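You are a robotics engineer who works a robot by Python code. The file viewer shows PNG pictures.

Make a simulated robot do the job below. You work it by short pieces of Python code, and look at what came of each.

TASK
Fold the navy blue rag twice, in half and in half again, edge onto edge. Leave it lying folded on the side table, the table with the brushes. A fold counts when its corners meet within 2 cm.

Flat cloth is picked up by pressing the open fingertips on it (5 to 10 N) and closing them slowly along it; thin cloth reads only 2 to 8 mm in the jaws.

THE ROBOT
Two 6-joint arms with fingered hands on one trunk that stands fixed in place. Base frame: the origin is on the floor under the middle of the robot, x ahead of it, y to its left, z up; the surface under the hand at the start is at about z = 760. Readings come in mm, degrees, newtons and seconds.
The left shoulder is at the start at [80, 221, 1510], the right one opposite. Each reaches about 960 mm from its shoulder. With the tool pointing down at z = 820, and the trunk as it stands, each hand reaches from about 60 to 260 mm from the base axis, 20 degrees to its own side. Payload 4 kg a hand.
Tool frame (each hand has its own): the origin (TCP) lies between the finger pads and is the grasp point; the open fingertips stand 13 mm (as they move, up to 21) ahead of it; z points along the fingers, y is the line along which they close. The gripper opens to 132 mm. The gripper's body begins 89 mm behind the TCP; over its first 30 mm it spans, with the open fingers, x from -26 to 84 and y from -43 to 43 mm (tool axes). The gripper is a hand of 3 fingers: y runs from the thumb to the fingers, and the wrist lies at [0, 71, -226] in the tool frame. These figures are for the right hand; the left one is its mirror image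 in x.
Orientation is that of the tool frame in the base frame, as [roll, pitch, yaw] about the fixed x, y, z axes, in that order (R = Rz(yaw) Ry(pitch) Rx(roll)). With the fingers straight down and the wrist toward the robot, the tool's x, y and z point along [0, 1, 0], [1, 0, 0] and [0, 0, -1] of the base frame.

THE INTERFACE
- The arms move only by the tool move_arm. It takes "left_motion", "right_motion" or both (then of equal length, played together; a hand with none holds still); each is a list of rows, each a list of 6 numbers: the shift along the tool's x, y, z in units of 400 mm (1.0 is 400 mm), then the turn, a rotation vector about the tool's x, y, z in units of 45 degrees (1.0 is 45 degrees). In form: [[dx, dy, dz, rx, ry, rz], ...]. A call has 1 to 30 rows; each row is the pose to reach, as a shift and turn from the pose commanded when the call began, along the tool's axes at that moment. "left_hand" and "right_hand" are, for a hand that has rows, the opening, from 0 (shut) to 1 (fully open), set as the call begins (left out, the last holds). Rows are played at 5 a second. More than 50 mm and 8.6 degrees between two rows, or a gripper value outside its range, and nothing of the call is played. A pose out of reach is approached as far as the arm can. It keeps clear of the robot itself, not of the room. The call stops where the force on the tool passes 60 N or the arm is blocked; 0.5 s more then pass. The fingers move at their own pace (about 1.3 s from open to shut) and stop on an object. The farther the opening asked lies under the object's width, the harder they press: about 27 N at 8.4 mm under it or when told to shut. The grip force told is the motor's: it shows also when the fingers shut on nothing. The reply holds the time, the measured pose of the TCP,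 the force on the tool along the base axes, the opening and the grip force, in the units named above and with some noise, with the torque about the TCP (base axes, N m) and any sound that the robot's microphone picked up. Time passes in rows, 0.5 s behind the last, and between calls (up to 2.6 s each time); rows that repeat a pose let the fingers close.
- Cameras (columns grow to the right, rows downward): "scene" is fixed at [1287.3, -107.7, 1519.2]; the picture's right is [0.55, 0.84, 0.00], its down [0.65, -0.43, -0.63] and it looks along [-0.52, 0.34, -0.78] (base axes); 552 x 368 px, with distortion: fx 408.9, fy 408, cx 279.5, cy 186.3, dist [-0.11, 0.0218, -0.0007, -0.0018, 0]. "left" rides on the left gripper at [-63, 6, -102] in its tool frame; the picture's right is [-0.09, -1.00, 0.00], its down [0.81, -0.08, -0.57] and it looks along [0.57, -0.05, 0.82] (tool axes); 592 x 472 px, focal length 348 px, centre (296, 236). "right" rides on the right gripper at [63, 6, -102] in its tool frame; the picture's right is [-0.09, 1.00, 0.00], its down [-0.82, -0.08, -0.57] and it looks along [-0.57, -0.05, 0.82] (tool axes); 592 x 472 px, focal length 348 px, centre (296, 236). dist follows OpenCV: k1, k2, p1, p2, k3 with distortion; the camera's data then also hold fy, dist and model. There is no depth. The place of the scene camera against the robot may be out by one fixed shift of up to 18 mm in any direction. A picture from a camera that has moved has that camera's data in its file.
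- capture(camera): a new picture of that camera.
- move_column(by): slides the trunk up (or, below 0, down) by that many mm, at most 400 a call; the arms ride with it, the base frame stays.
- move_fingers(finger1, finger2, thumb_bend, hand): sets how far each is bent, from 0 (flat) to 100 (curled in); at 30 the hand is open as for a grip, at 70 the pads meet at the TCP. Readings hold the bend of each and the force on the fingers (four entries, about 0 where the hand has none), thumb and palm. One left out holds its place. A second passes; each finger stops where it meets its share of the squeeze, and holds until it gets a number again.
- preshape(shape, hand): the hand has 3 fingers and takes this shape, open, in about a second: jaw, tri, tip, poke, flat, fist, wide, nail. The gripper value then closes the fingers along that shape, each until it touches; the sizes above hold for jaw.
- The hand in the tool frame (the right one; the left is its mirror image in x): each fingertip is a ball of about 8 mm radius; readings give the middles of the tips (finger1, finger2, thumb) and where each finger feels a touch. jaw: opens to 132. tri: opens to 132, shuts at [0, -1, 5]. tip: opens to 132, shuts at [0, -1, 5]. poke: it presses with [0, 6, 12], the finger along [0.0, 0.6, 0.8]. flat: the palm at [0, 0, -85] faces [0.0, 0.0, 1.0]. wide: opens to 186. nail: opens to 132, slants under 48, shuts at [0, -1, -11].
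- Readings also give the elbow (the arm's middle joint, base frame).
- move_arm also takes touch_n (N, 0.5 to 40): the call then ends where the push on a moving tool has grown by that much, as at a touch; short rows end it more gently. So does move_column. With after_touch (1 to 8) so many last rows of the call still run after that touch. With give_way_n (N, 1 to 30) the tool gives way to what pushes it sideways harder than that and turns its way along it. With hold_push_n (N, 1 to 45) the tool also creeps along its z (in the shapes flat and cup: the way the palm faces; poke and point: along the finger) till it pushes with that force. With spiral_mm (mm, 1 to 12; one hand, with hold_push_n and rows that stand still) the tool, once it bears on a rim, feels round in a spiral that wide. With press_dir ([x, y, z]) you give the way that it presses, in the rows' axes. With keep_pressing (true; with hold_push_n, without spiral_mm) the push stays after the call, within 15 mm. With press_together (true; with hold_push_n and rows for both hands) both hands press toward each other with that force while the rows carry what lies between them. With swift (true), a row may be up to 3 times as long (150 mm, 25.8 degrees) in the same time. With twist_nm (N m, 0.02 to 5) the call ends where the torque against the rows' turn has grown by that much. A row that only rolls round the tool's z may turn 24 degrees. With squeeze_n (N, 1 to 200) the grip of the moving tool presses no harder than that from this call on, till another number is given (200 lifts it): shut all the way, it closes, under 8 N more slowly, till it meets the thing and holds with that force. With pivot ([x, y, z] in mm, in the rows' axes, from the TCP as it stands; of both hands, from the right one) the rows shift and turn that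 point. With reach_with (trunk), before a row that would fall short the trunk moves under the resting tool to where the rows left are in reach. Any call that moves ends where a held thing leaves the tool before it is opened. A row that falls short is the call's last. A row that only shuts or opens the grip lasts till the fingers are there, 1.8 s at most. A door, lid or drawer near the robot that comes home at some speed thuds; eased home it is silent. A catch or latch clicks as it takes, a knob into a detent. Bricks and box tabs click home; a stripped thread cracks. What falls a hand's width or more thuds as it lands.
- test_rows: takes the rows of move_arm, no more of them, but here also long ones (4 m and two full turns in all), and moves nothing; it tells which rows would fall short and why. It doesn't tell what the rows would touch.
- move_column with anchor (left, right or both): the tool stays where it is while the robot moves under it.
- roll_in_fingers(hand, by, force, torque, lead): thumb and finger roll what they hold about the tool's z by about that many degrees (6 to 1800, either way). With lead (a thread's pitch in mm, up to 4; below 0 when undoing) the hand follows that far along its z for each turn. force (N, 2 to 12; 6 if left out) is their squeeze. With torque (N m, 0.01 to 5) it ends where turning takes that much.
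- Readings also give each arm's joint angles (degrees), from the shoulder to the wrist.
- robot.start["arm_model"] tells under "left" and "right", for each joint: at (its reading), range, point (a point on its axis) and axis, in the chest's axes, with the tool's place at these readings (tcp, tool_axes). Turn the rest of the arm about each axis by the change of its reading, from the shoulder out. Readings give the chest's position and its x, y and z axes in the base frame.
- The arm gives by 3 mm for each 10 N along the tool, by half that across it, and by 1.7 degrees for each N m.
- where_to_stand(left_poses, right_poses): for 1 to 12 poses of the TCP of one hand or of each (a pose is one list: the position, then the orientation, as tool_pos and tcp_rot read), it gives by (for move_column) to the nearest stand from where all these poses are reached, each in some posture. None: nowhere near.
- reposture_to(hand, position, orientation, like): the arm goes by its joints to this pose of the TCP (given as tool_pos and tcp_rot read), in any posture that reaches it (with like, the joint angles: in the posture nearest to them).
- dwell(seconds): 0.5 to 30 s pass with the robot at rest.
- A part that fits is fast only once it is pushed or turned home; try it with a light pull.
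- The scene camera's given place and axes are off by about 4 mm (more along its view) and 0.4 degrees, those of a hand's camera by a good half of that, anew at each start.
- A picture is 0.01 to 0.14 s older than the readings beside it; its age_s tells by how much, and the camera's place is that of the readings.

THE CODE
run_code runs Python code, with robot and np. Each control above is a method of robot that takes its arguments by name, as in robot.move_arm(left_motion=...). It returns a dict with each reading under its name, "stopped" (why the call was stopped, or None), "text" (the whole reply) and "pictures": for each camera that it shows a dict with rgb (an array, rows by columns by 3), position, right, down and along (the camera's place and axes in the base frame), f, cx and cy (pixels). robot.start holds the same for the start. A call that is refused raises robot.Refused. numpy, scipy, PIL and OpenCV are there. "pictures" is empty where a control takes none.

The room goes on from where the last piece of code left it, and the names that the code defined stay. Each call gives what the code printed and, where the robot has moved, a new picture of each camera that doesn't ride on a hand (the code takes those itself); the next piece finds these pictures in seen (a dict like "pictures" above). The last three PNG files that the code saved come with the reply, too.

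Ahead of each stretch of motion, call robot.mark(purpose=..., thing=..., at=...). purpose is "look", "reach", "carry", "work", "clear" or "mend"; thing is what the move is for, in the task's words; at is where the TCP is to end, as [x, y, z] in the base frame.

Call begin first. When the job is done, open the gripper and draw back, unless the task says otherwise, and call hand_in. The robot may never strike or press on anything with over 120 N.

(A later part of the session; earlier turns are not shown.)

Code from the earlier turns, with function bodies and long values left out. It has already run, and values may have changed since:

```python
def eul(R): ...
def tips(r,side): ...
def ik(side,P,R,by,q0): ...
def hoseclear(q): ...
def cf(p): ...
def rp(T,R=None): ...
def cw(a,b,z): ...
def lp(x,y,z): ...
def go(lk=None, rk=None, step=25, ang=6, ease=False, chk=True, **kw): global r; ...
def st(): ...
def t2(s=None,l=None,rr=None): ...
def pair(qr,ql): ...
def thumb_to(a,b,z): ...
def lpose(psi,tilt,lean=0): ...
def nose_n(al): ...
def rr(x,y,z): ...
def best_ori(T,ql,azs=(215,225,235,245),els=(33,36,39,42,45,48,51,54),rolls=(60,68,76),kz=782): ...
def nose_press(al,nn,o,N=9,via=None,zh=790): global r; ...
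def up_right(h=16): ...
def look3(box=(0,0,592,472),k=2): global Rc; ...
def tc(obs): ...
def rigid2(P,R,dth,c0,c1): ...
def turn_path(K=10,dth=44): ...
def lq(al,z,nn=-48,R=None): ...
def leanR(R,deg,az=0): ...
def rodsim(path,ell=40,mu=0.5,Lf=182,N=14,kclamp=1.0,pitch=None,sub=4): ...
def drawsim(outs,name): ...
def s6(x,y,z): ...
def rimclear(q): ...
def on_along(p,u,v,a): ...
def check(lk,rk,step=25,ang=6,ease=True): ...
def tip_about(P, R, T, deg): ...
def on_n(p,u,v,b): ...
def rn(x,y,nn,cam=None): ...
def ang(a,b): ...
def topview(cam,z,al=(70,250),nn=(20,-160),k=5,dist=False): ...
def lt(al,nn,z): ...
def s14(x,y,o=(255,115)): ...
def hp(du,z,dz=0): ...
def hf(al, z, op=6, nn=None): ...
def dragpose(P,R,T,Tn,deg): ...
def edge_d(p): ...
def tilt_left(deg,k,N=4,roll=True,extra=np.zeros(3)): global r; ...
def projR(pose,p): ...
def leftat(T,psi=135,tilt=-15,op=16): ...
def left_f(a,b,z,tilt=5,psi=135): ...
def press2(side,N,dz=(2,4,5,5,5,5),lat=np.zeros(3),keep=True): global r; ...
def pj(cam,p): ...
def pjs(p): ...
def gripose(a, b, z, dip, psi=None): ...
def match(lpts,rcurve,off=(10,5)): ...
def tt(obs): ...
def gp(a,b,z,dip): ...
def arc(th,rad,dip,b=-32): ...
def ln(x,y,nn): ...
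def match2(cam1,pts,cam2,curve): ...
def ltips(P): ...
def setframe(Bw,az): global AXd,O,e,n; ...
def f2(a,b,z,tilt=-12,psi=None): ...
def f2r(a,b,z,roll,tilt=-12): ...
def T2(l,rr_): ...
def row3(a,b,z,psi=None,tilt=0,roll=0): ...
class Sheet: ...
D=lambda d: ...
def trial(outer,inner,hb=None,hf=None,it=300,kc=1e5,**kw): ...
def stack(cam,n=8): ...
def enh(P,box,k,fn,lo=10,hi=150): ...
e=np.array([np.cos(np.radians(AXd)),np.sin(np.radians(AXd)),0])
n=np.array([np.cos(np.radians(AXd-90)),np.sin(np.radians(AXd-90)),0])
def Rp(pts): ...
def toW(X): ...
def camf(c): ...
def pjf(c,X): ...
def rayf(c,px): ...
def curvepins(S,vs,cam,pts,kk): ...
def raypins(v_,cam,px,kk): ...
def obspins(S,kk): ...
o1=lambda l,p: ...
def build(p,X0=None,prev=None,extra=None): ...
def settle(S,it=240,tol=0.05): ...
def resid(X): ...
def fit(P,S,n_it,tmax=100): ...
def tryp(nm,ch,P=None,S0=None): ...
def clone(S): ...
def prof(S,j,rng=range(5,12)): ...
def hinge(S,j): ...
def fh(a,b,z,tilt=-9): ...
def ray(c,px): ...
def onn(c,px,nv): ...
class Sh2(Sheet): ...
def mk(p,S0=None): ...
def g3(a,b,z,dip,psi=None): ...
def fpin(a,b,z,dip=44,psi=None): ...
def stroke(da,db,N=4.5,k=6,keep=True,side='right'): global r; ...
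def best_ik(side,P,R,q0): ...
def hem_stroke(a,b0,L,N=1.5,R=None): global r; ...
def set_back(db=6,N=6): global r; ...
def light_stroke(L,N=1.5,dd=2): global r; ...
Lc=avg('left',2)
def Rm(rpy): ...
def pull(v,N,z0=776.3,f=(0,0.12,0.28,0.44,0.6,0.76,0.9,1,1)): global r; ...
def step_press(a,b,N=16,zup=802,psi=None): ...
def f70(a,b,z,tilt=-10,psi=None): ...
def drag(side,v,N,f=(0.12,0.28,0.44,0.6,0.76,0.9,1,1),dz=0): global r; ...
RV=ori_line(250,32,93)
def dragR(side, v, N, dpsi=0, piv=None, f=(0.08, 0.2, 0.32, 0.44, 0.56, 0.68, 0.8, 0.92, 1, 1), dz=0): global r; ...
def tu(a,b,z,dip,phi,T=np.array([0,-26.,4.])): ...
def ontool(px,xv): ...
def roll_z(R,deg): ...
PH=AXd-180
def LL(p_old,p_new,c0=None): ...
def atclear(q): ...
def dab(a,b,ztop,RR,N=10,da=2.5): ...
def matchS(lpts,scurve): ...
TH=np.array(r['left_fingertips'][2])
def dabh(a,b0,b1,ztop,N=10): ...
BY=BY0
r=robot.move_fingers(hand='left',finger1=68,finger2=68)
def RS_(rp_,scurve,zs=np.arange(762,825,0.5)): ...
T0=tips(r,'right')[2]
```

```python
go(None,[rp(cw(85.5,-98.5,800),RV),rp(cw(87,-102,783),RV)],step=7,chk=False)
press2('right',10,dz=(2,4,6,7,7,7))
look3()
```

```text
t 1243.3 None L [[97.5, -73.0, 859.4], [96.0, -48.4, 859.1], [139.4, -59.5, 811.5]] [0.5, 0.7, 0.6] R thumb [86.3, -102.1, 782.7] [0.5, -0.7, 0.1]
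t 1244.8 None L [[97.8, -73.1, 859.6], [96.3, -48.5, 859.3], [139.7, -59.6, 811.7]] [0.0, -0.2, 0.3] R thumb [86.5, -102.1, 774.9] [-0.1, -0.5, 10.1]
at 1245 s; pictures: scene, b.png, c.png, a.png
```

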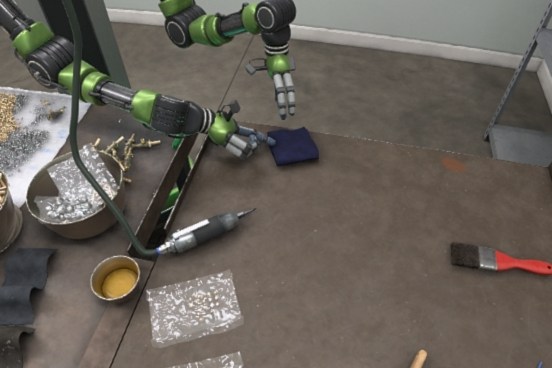

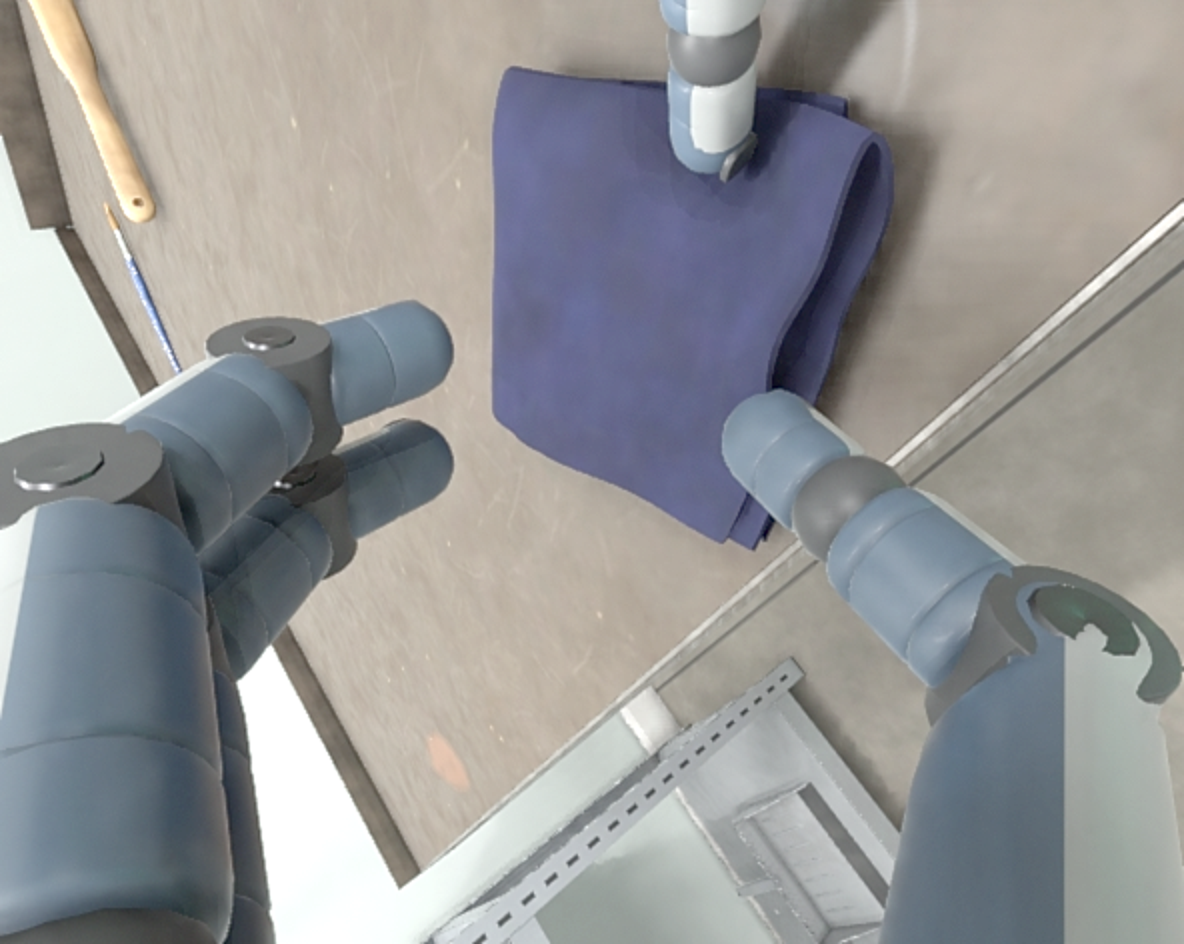

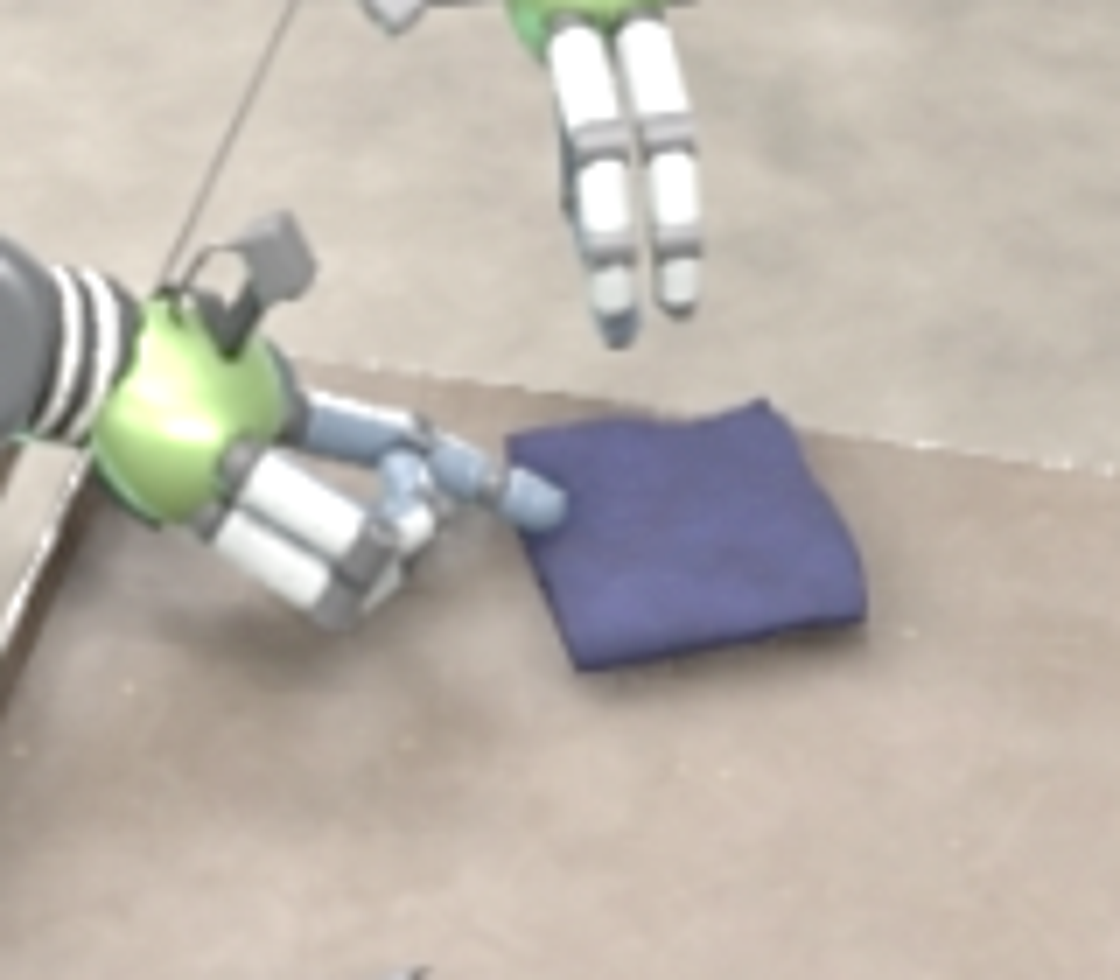

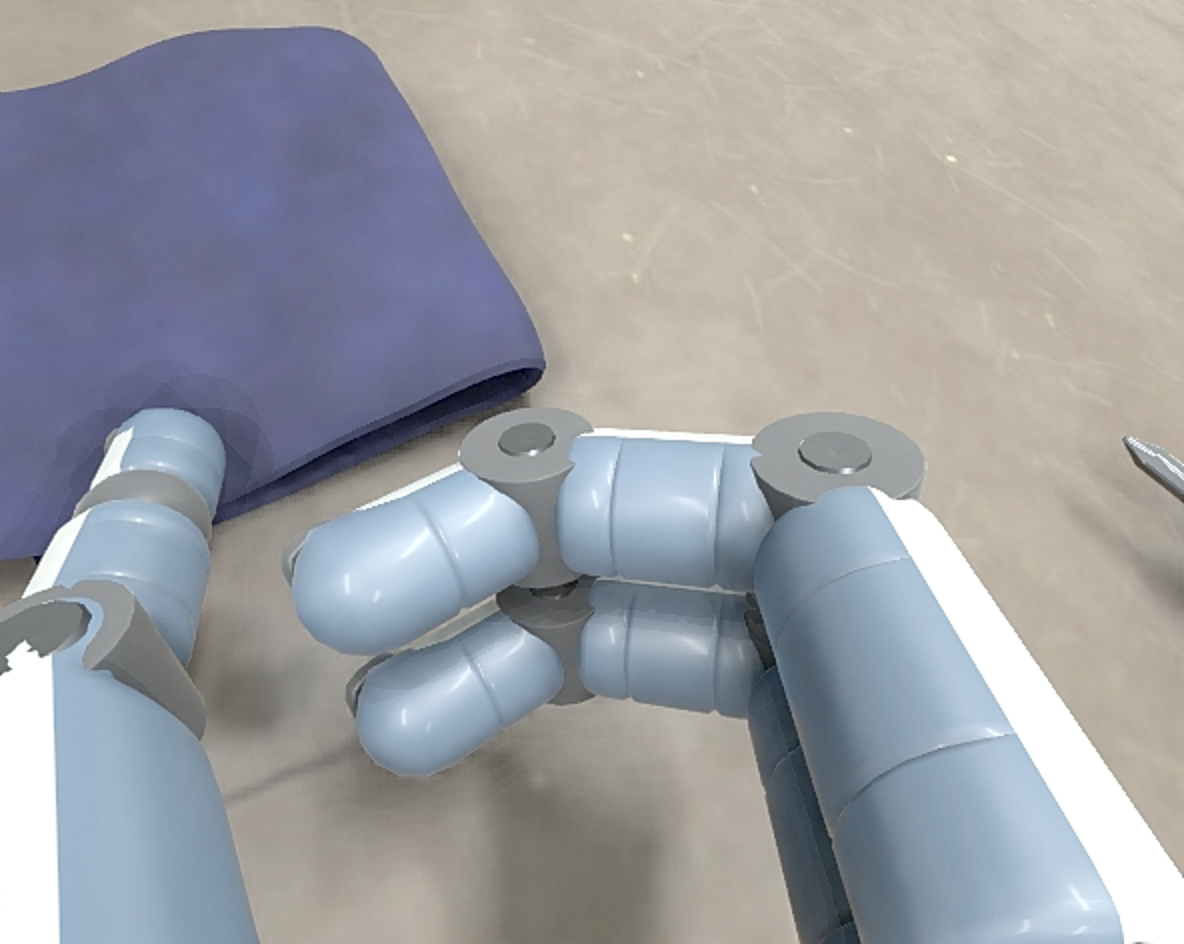

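```python
v=-e*10-n*13
T1=tips(r,'right')[2]+v
qr,e2=ik('right',*rp(T1,RV),BY,np.array(r['right_joint angles'])); print(round(e2,1),atclear(qr),rimclear(qr),hoseclear(qr))
robot.mark(purpose='carry',thing='navy blue rag',at=rp(T1,RV)[0].round().tolist())
drag('right',v,7,f=(0.06,0.18,0.32,0.46,0.6,0.74,0.88,0.97,1,1))
look3()
```

```text
0.0 101 50 (94, 11)
t 1247.0 None L [[97.8, -73.2, 859.7], [96.2, -48.6, 859.4], [139.7, -59.7, 811.8]] [0.1, -0.3, -0.3] R thumb [76.8, -113.9, 776.4] [-1.1, 0.3, 7.1]
at 1247 s; pictures: scene, b.png, c.png, a.png
```

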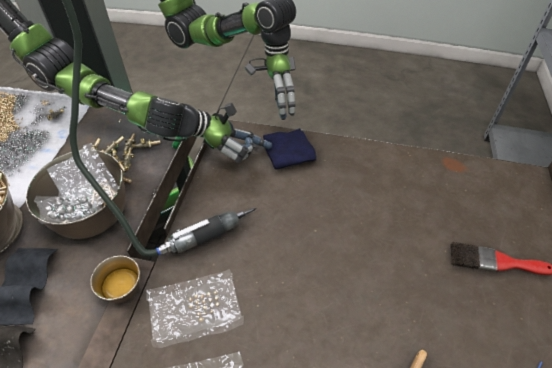

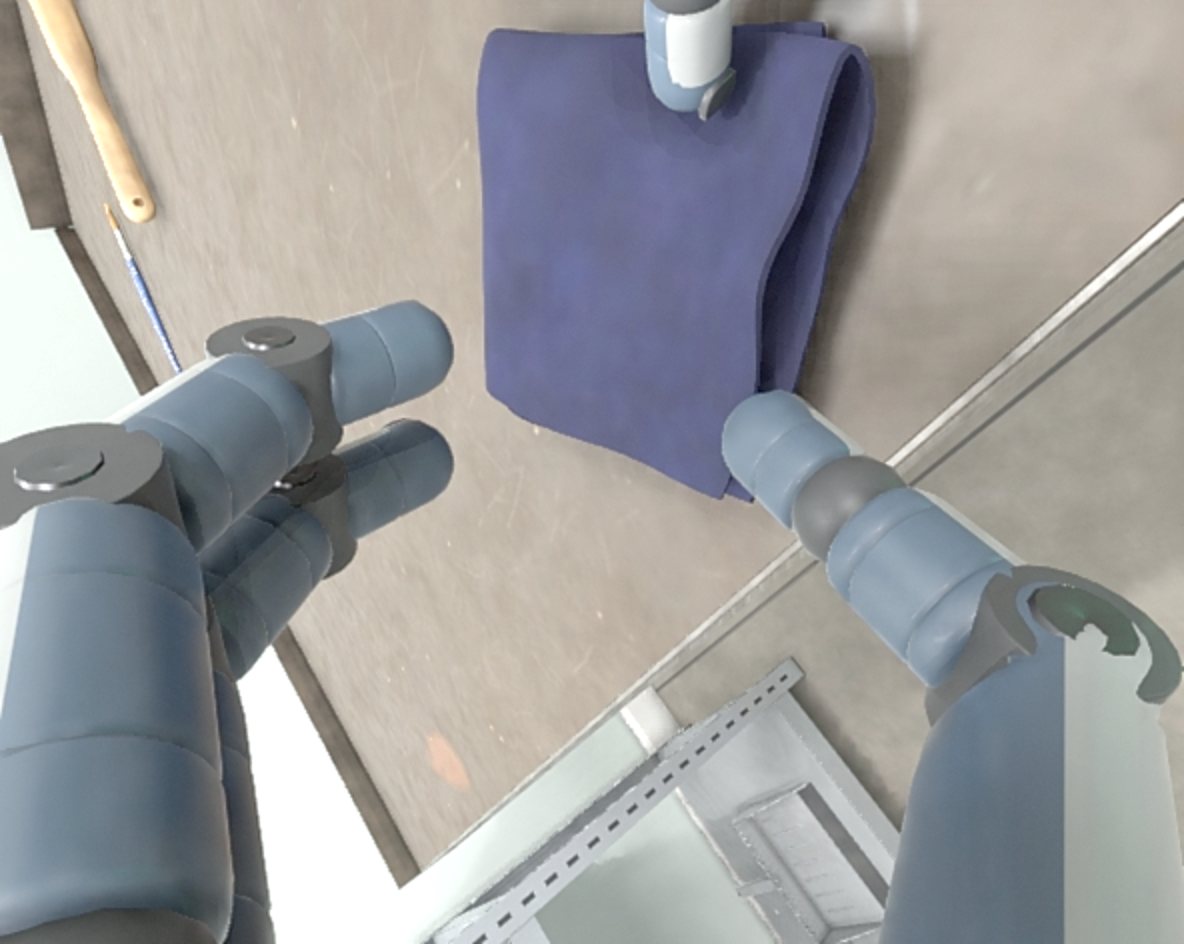

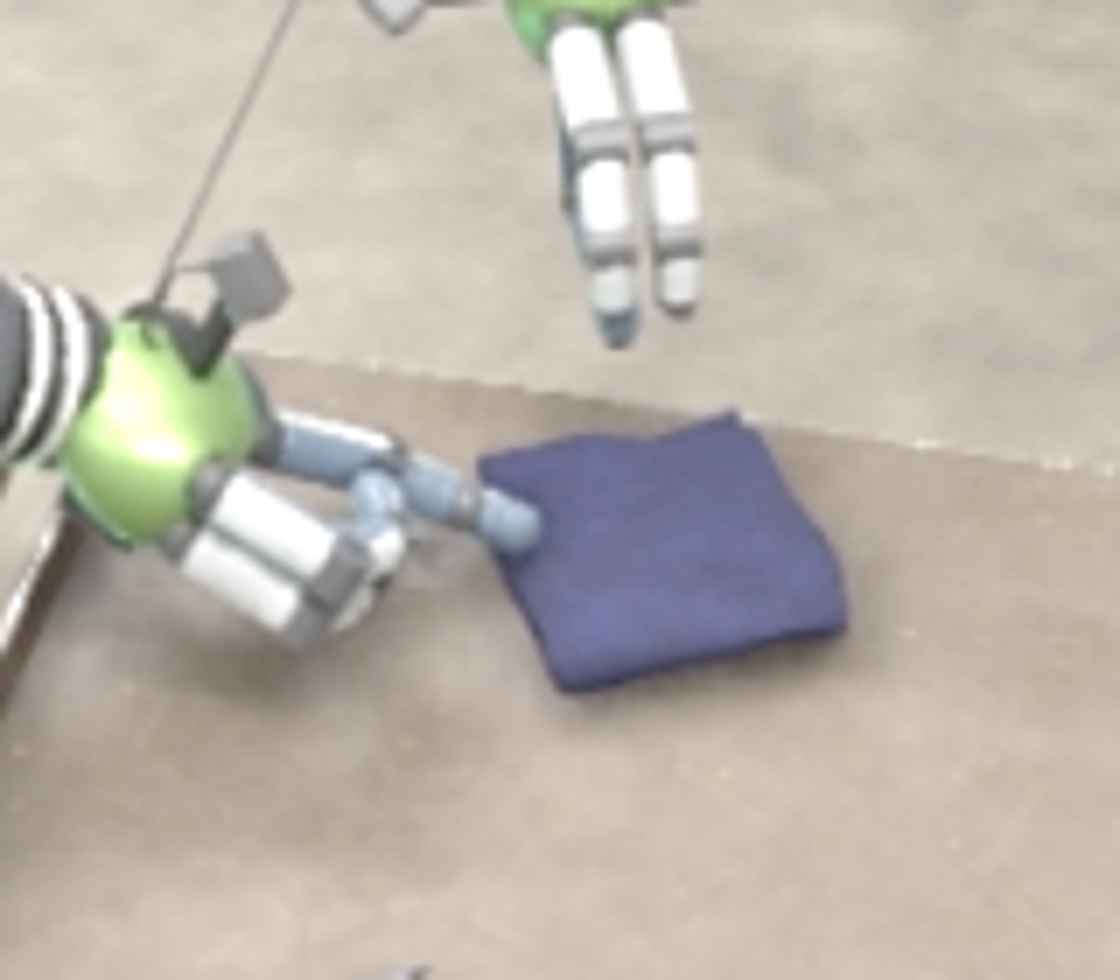

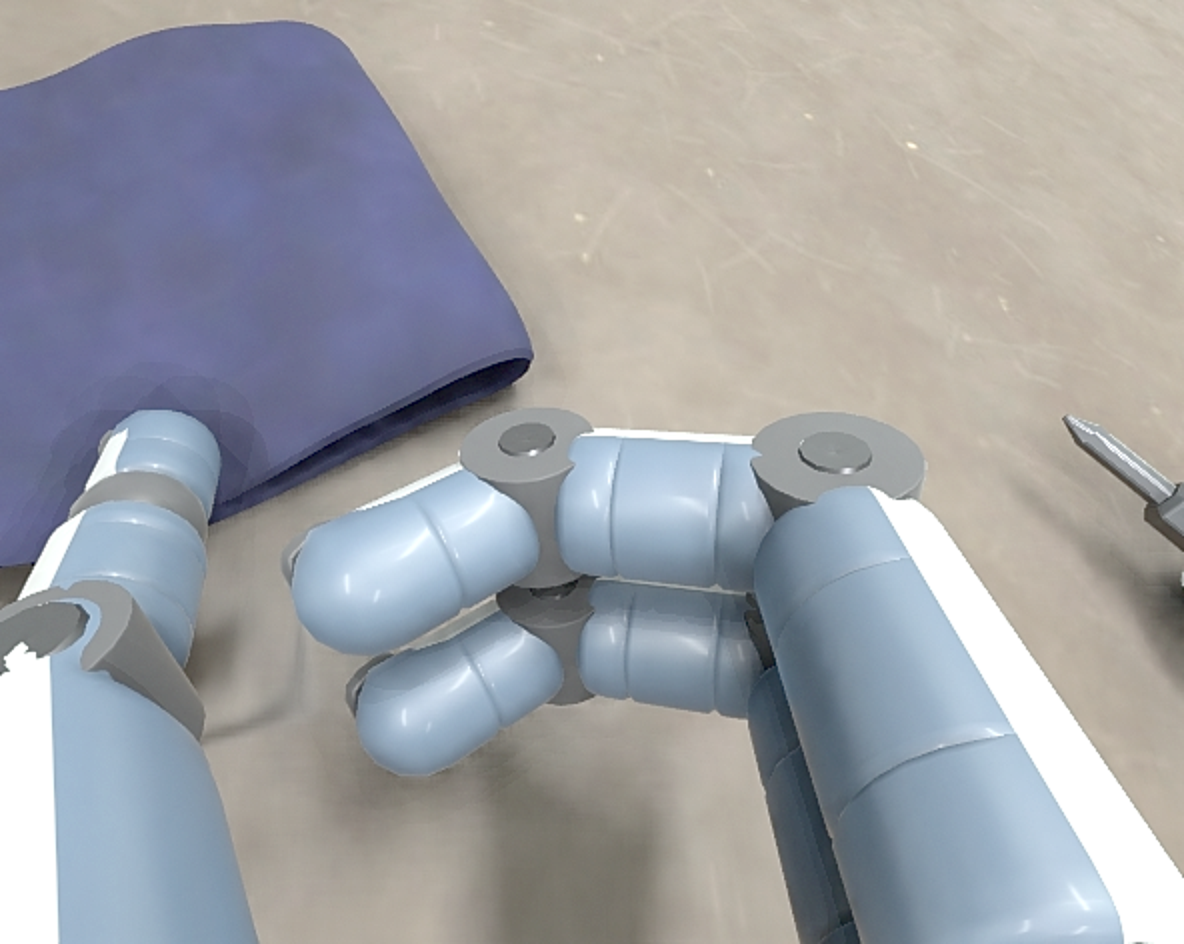

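```python
def pjL(P,R,w):
    c=P+R@np.array([-63,6,-102.]); ax=[R@np.array(a) for a in ([-0.09,-1,0],[0.81,-0.08,-0.57],[0.57,-0.05,0.82])]; d=w-c
    return (2*(296+348*(d@ax[0])/(d@ax[2]))).round(),(2*(236+348*(d@ax[1])/(d@ax[2]))).round()
for ph in (-45,-60,-70):
  for (a,b,z) in [(125,20,815),(115,35,815),(110,45,820)]:
    P,R=tu(a,b,z,42,PH+ph,TH); ql,e1=ik('left',P,R,BY,np.array(r['left_joint angles']))
    print(ph,(a,b,z),round(e1,1),ql.round(),'cam',cf(P+R@np.array([-63,6,-102.])),[tuple(map(int,pjL(P,R,w))) for w in (cw(117,-14,764),cw(105,-15,781),cw(112,-116,797),cw(5,-10,780))])
```

```text
-45 (125, 20, 815) 0.0 [  28.   43.    0.   62.    8. -105.  -91.] cam [207.5  13.4 914.5] [(816, 248), (732, 279), (512, -159), (539, 423)]
-45 (115, 35, 815) 0.0 [  29.   47.    0.   55.    8. -102.  -92.] cam [197.5  28.4 914.5] [(824, 163), (736, 196), (503, -276), (535, 374)]
-45 (110, 45, 820) 0.0 [  29.   49.    0.   51.    8. -101.  -92.] cam [192.5  38.4 919.5] [(836, 107), (748, 140), (514, -342), (542, 339)]
-60 (125, 20, 815) 0.0 [  28.   48.    0.   52.    8. -103. -106.] cam [206.4  35.  914.5] [(793, 277), (719, 319), (463, 4), (572, 509)]
-60 (115, 35, 815) 0.0 [  28.   53.    0.   43.    8.  -98. -107.] cam [196.4  50.  914.5] [(782, 200), (706, 243), (444, -78), (560, 461)]
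-60 (110, 45, 820) 0.0 [  28.   57.    0.   37.    8.  -96. -108.] cam [191.4  60.  919.5] [(783, 151), (707, 193), (447, -123), (561, 426)]
-70 (125, 20, 815) 0.0 [  27.   53.    0.   44.    7. -100. -116.] cam [202.6  48.9 914.5] [(783, 299), (715, 346), (448, 98), (600, 564)]
-70 (115, 35, 815) 0.0 [  28.   59.    0.   31.    7.  -94. -117.] cam [192.6  63.9 914.5] [(762, 228), (693, 276), (425, 32), (583, 516)]
-70 (110, 45, 820) 0.0 [  28.   66.    0.   18.    7.  -88. -118.] cam [187.6  73.9 919.5] [(756, 184), (688, 231), (425, -4), (581, 482)]
at 1247 s; pictures: none, as the robot has not moved
```

```python
import inspect
st(); look3()
```

```text
t 1247.0 None L [[97.8, -73.2, 859.7], [96.2, -48.6, 859.4], [139.7, -59.7, 811.8]] [0.1, -0.3, -0.3] R thumb [76.8, -113.9, 776.4] [-1.1, 0.3, 7.1]
at 1247 s; pictures: b.png, c.png, a.png
```

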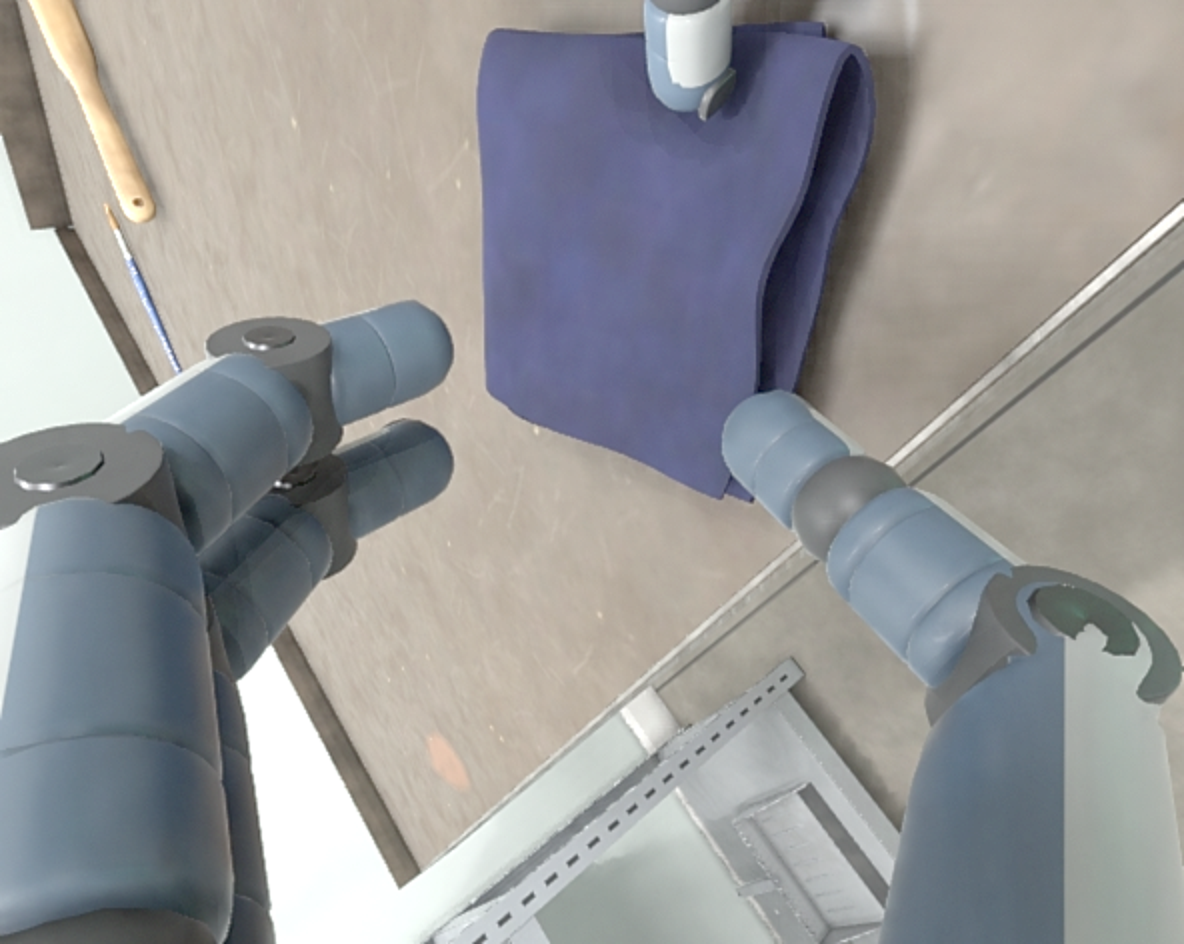

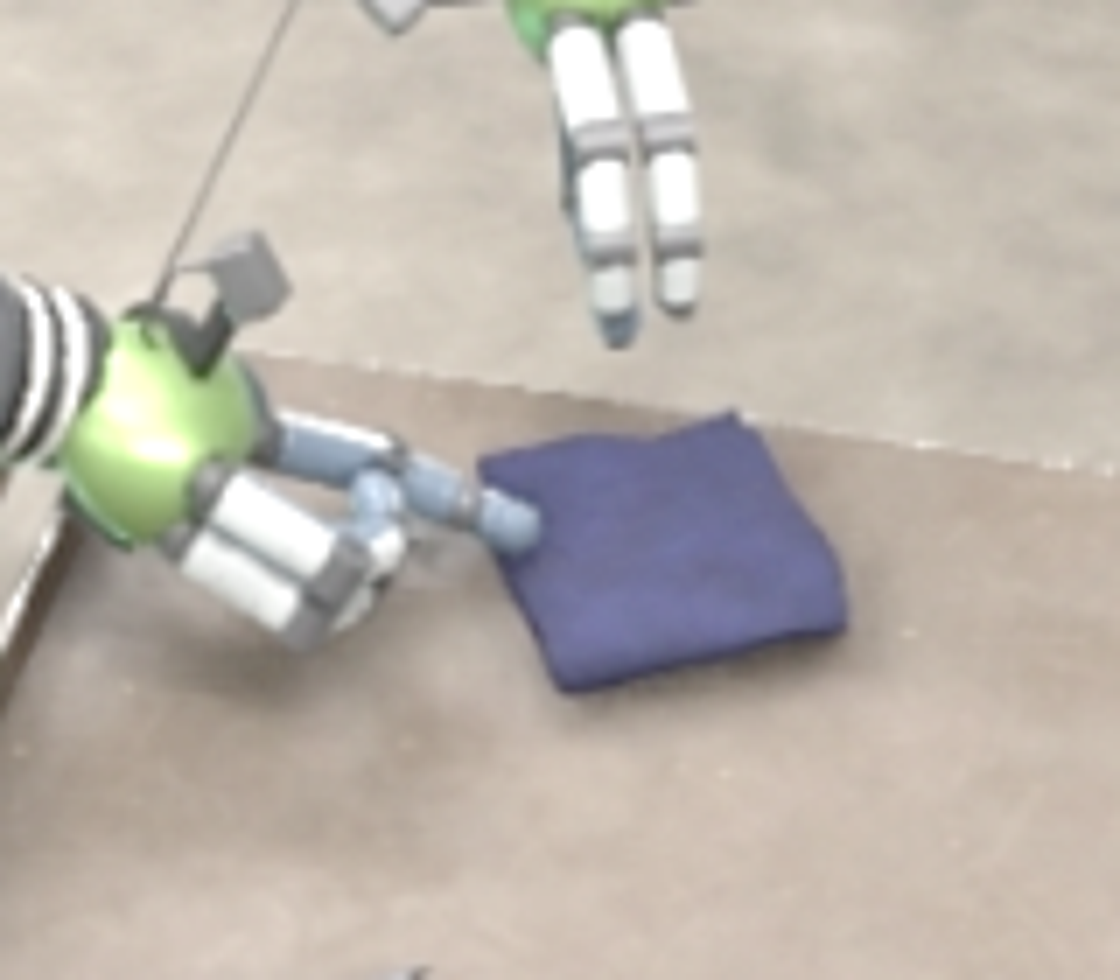

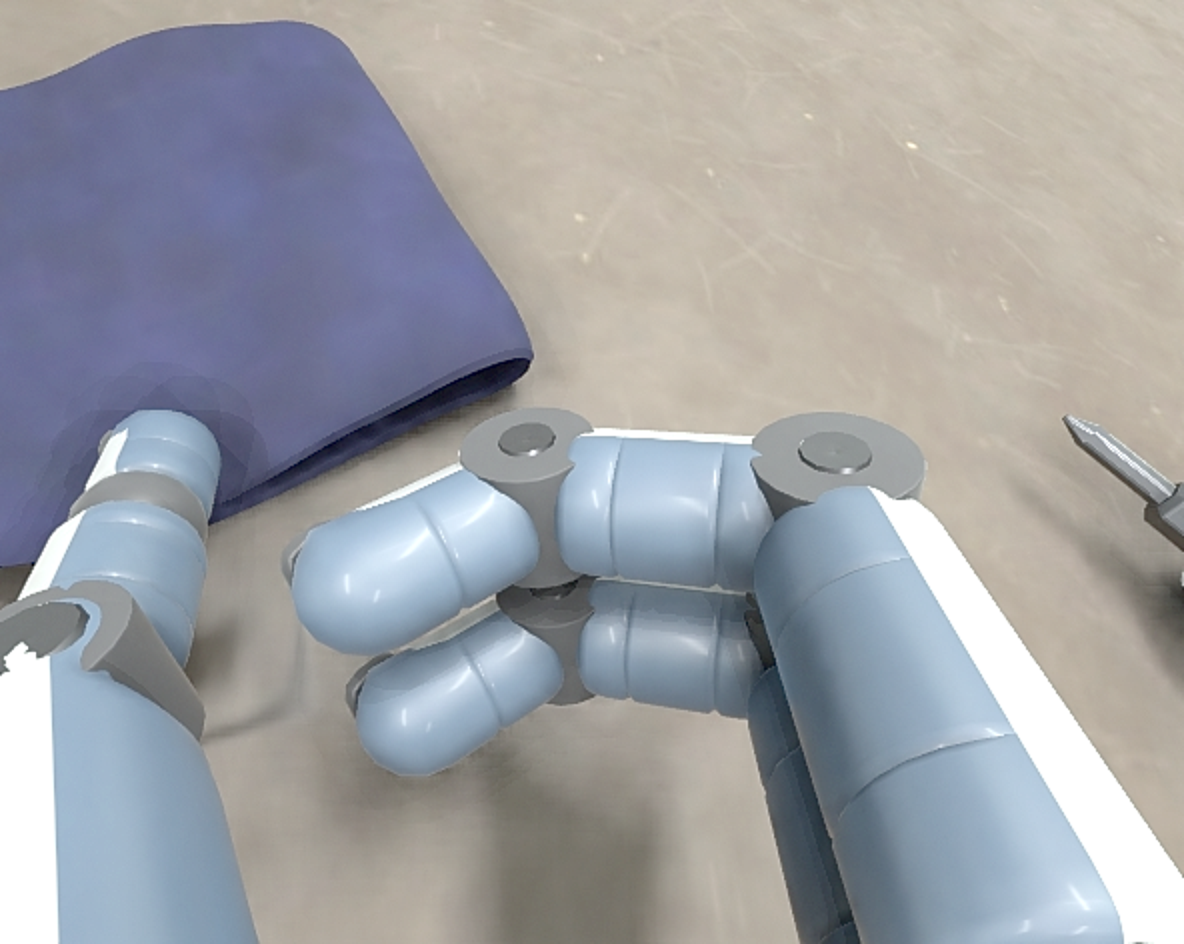

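```python
T0=tips(r,'right')[2]
tgt=rp(cw(95,-160,830),RV)
robot.mark(purpose='clear',thing='navy blue rag',at=tgt[0].round().tolist())
go(None,[rp(T0+np.array([0,0,10.]),RV),rp(T0+np.array([0,0,22.])-3*n,RV),rp(T0+np.array([0,0,40.])-12*n,RV),tgt],step=10,chk=False)
look3()
L_old=Lc
```

```text
t 1249.3 None L [[97.6, -73.1, 859.5], [96.0, -48.6, 859.2], [139.5, -59.6, 811.6]] [0.8, 0.5, 0.4] R thumb [95.5, -161.1, 824.3] [-1.0, -0.5, -0.2]
at 1249 s; pictures: scene, b.png, c.png, a.png
```

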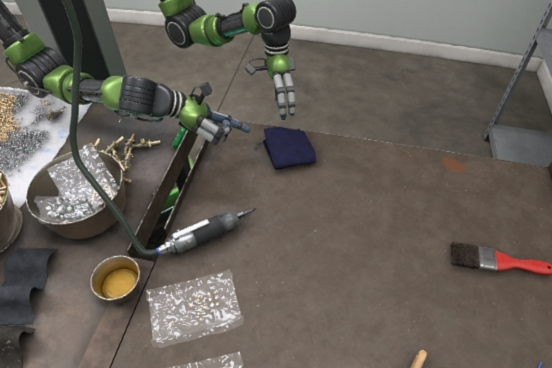

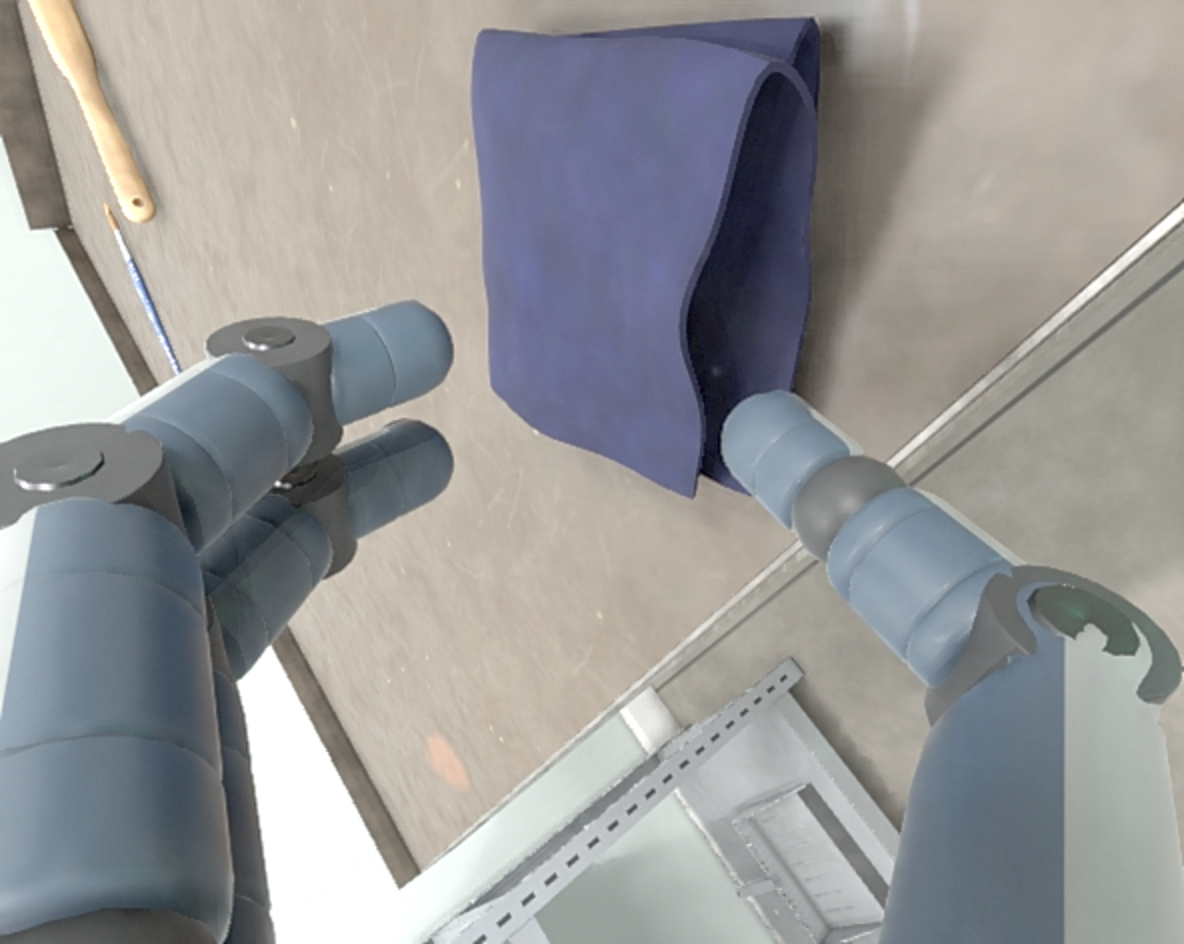

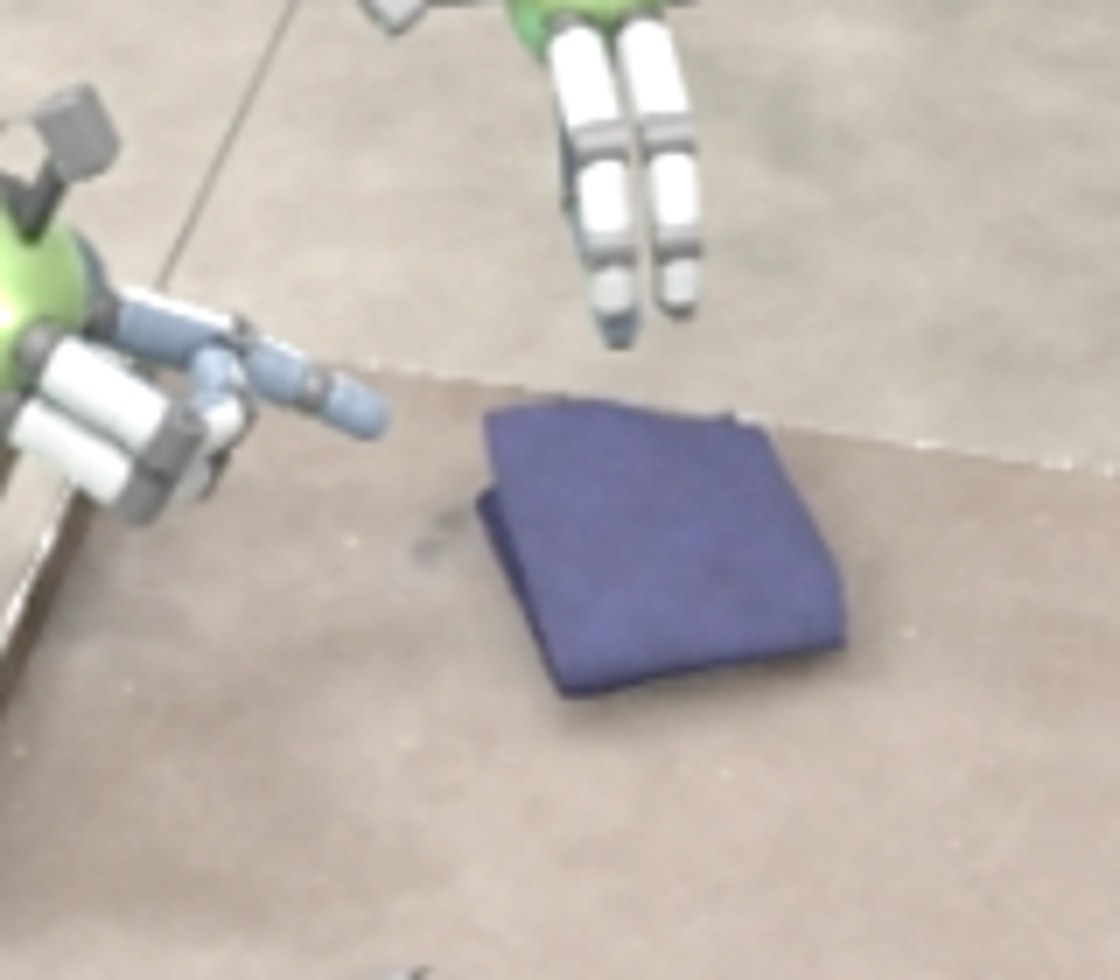

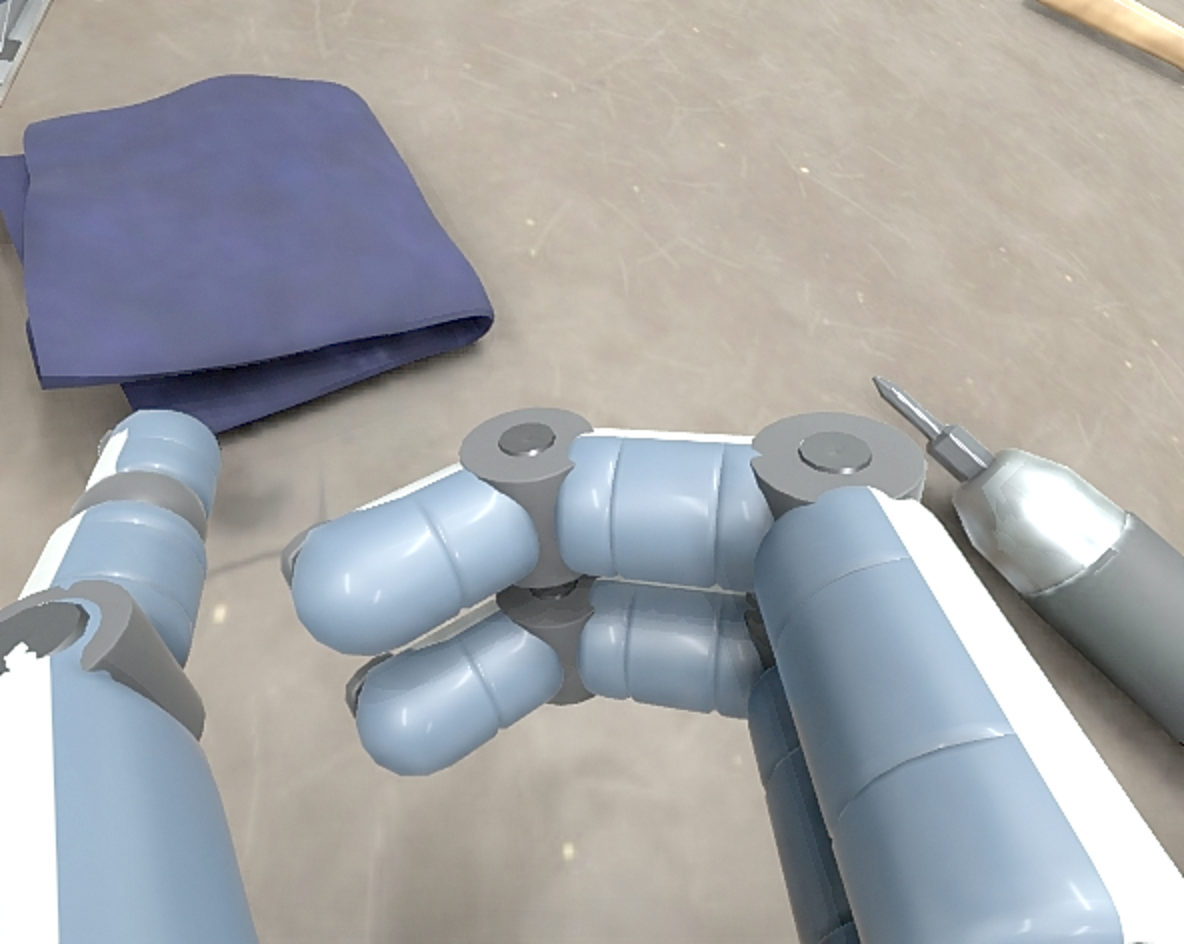

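```python
L_old=Lc
tgt=tu(125,15,822,42,PH-60,TH)
robot.mark(purpose='look',thing='navy blue rag',at=tgt[0].round().tolist())
go([tu(140,-30,822,42,PH-25,TH),tgt],None,step=20,ang=8,chk=True)
look3()
```

```text
rows 8 err 0.0 gap 83.0 hose 69.0 low 860.0
t 1252.1 None L [[111.3, -24.9, 869.0], [89.8, -13.0, 868.6], [122.6, 17.8, 821.2]] [0.4, -0.7, 0.1] R thumb [95.4, -161.1, 824.2] [-0.3, 0.5, 0.2]
at 1252 s; pictures: scene, b.png, c.png, a.png
```

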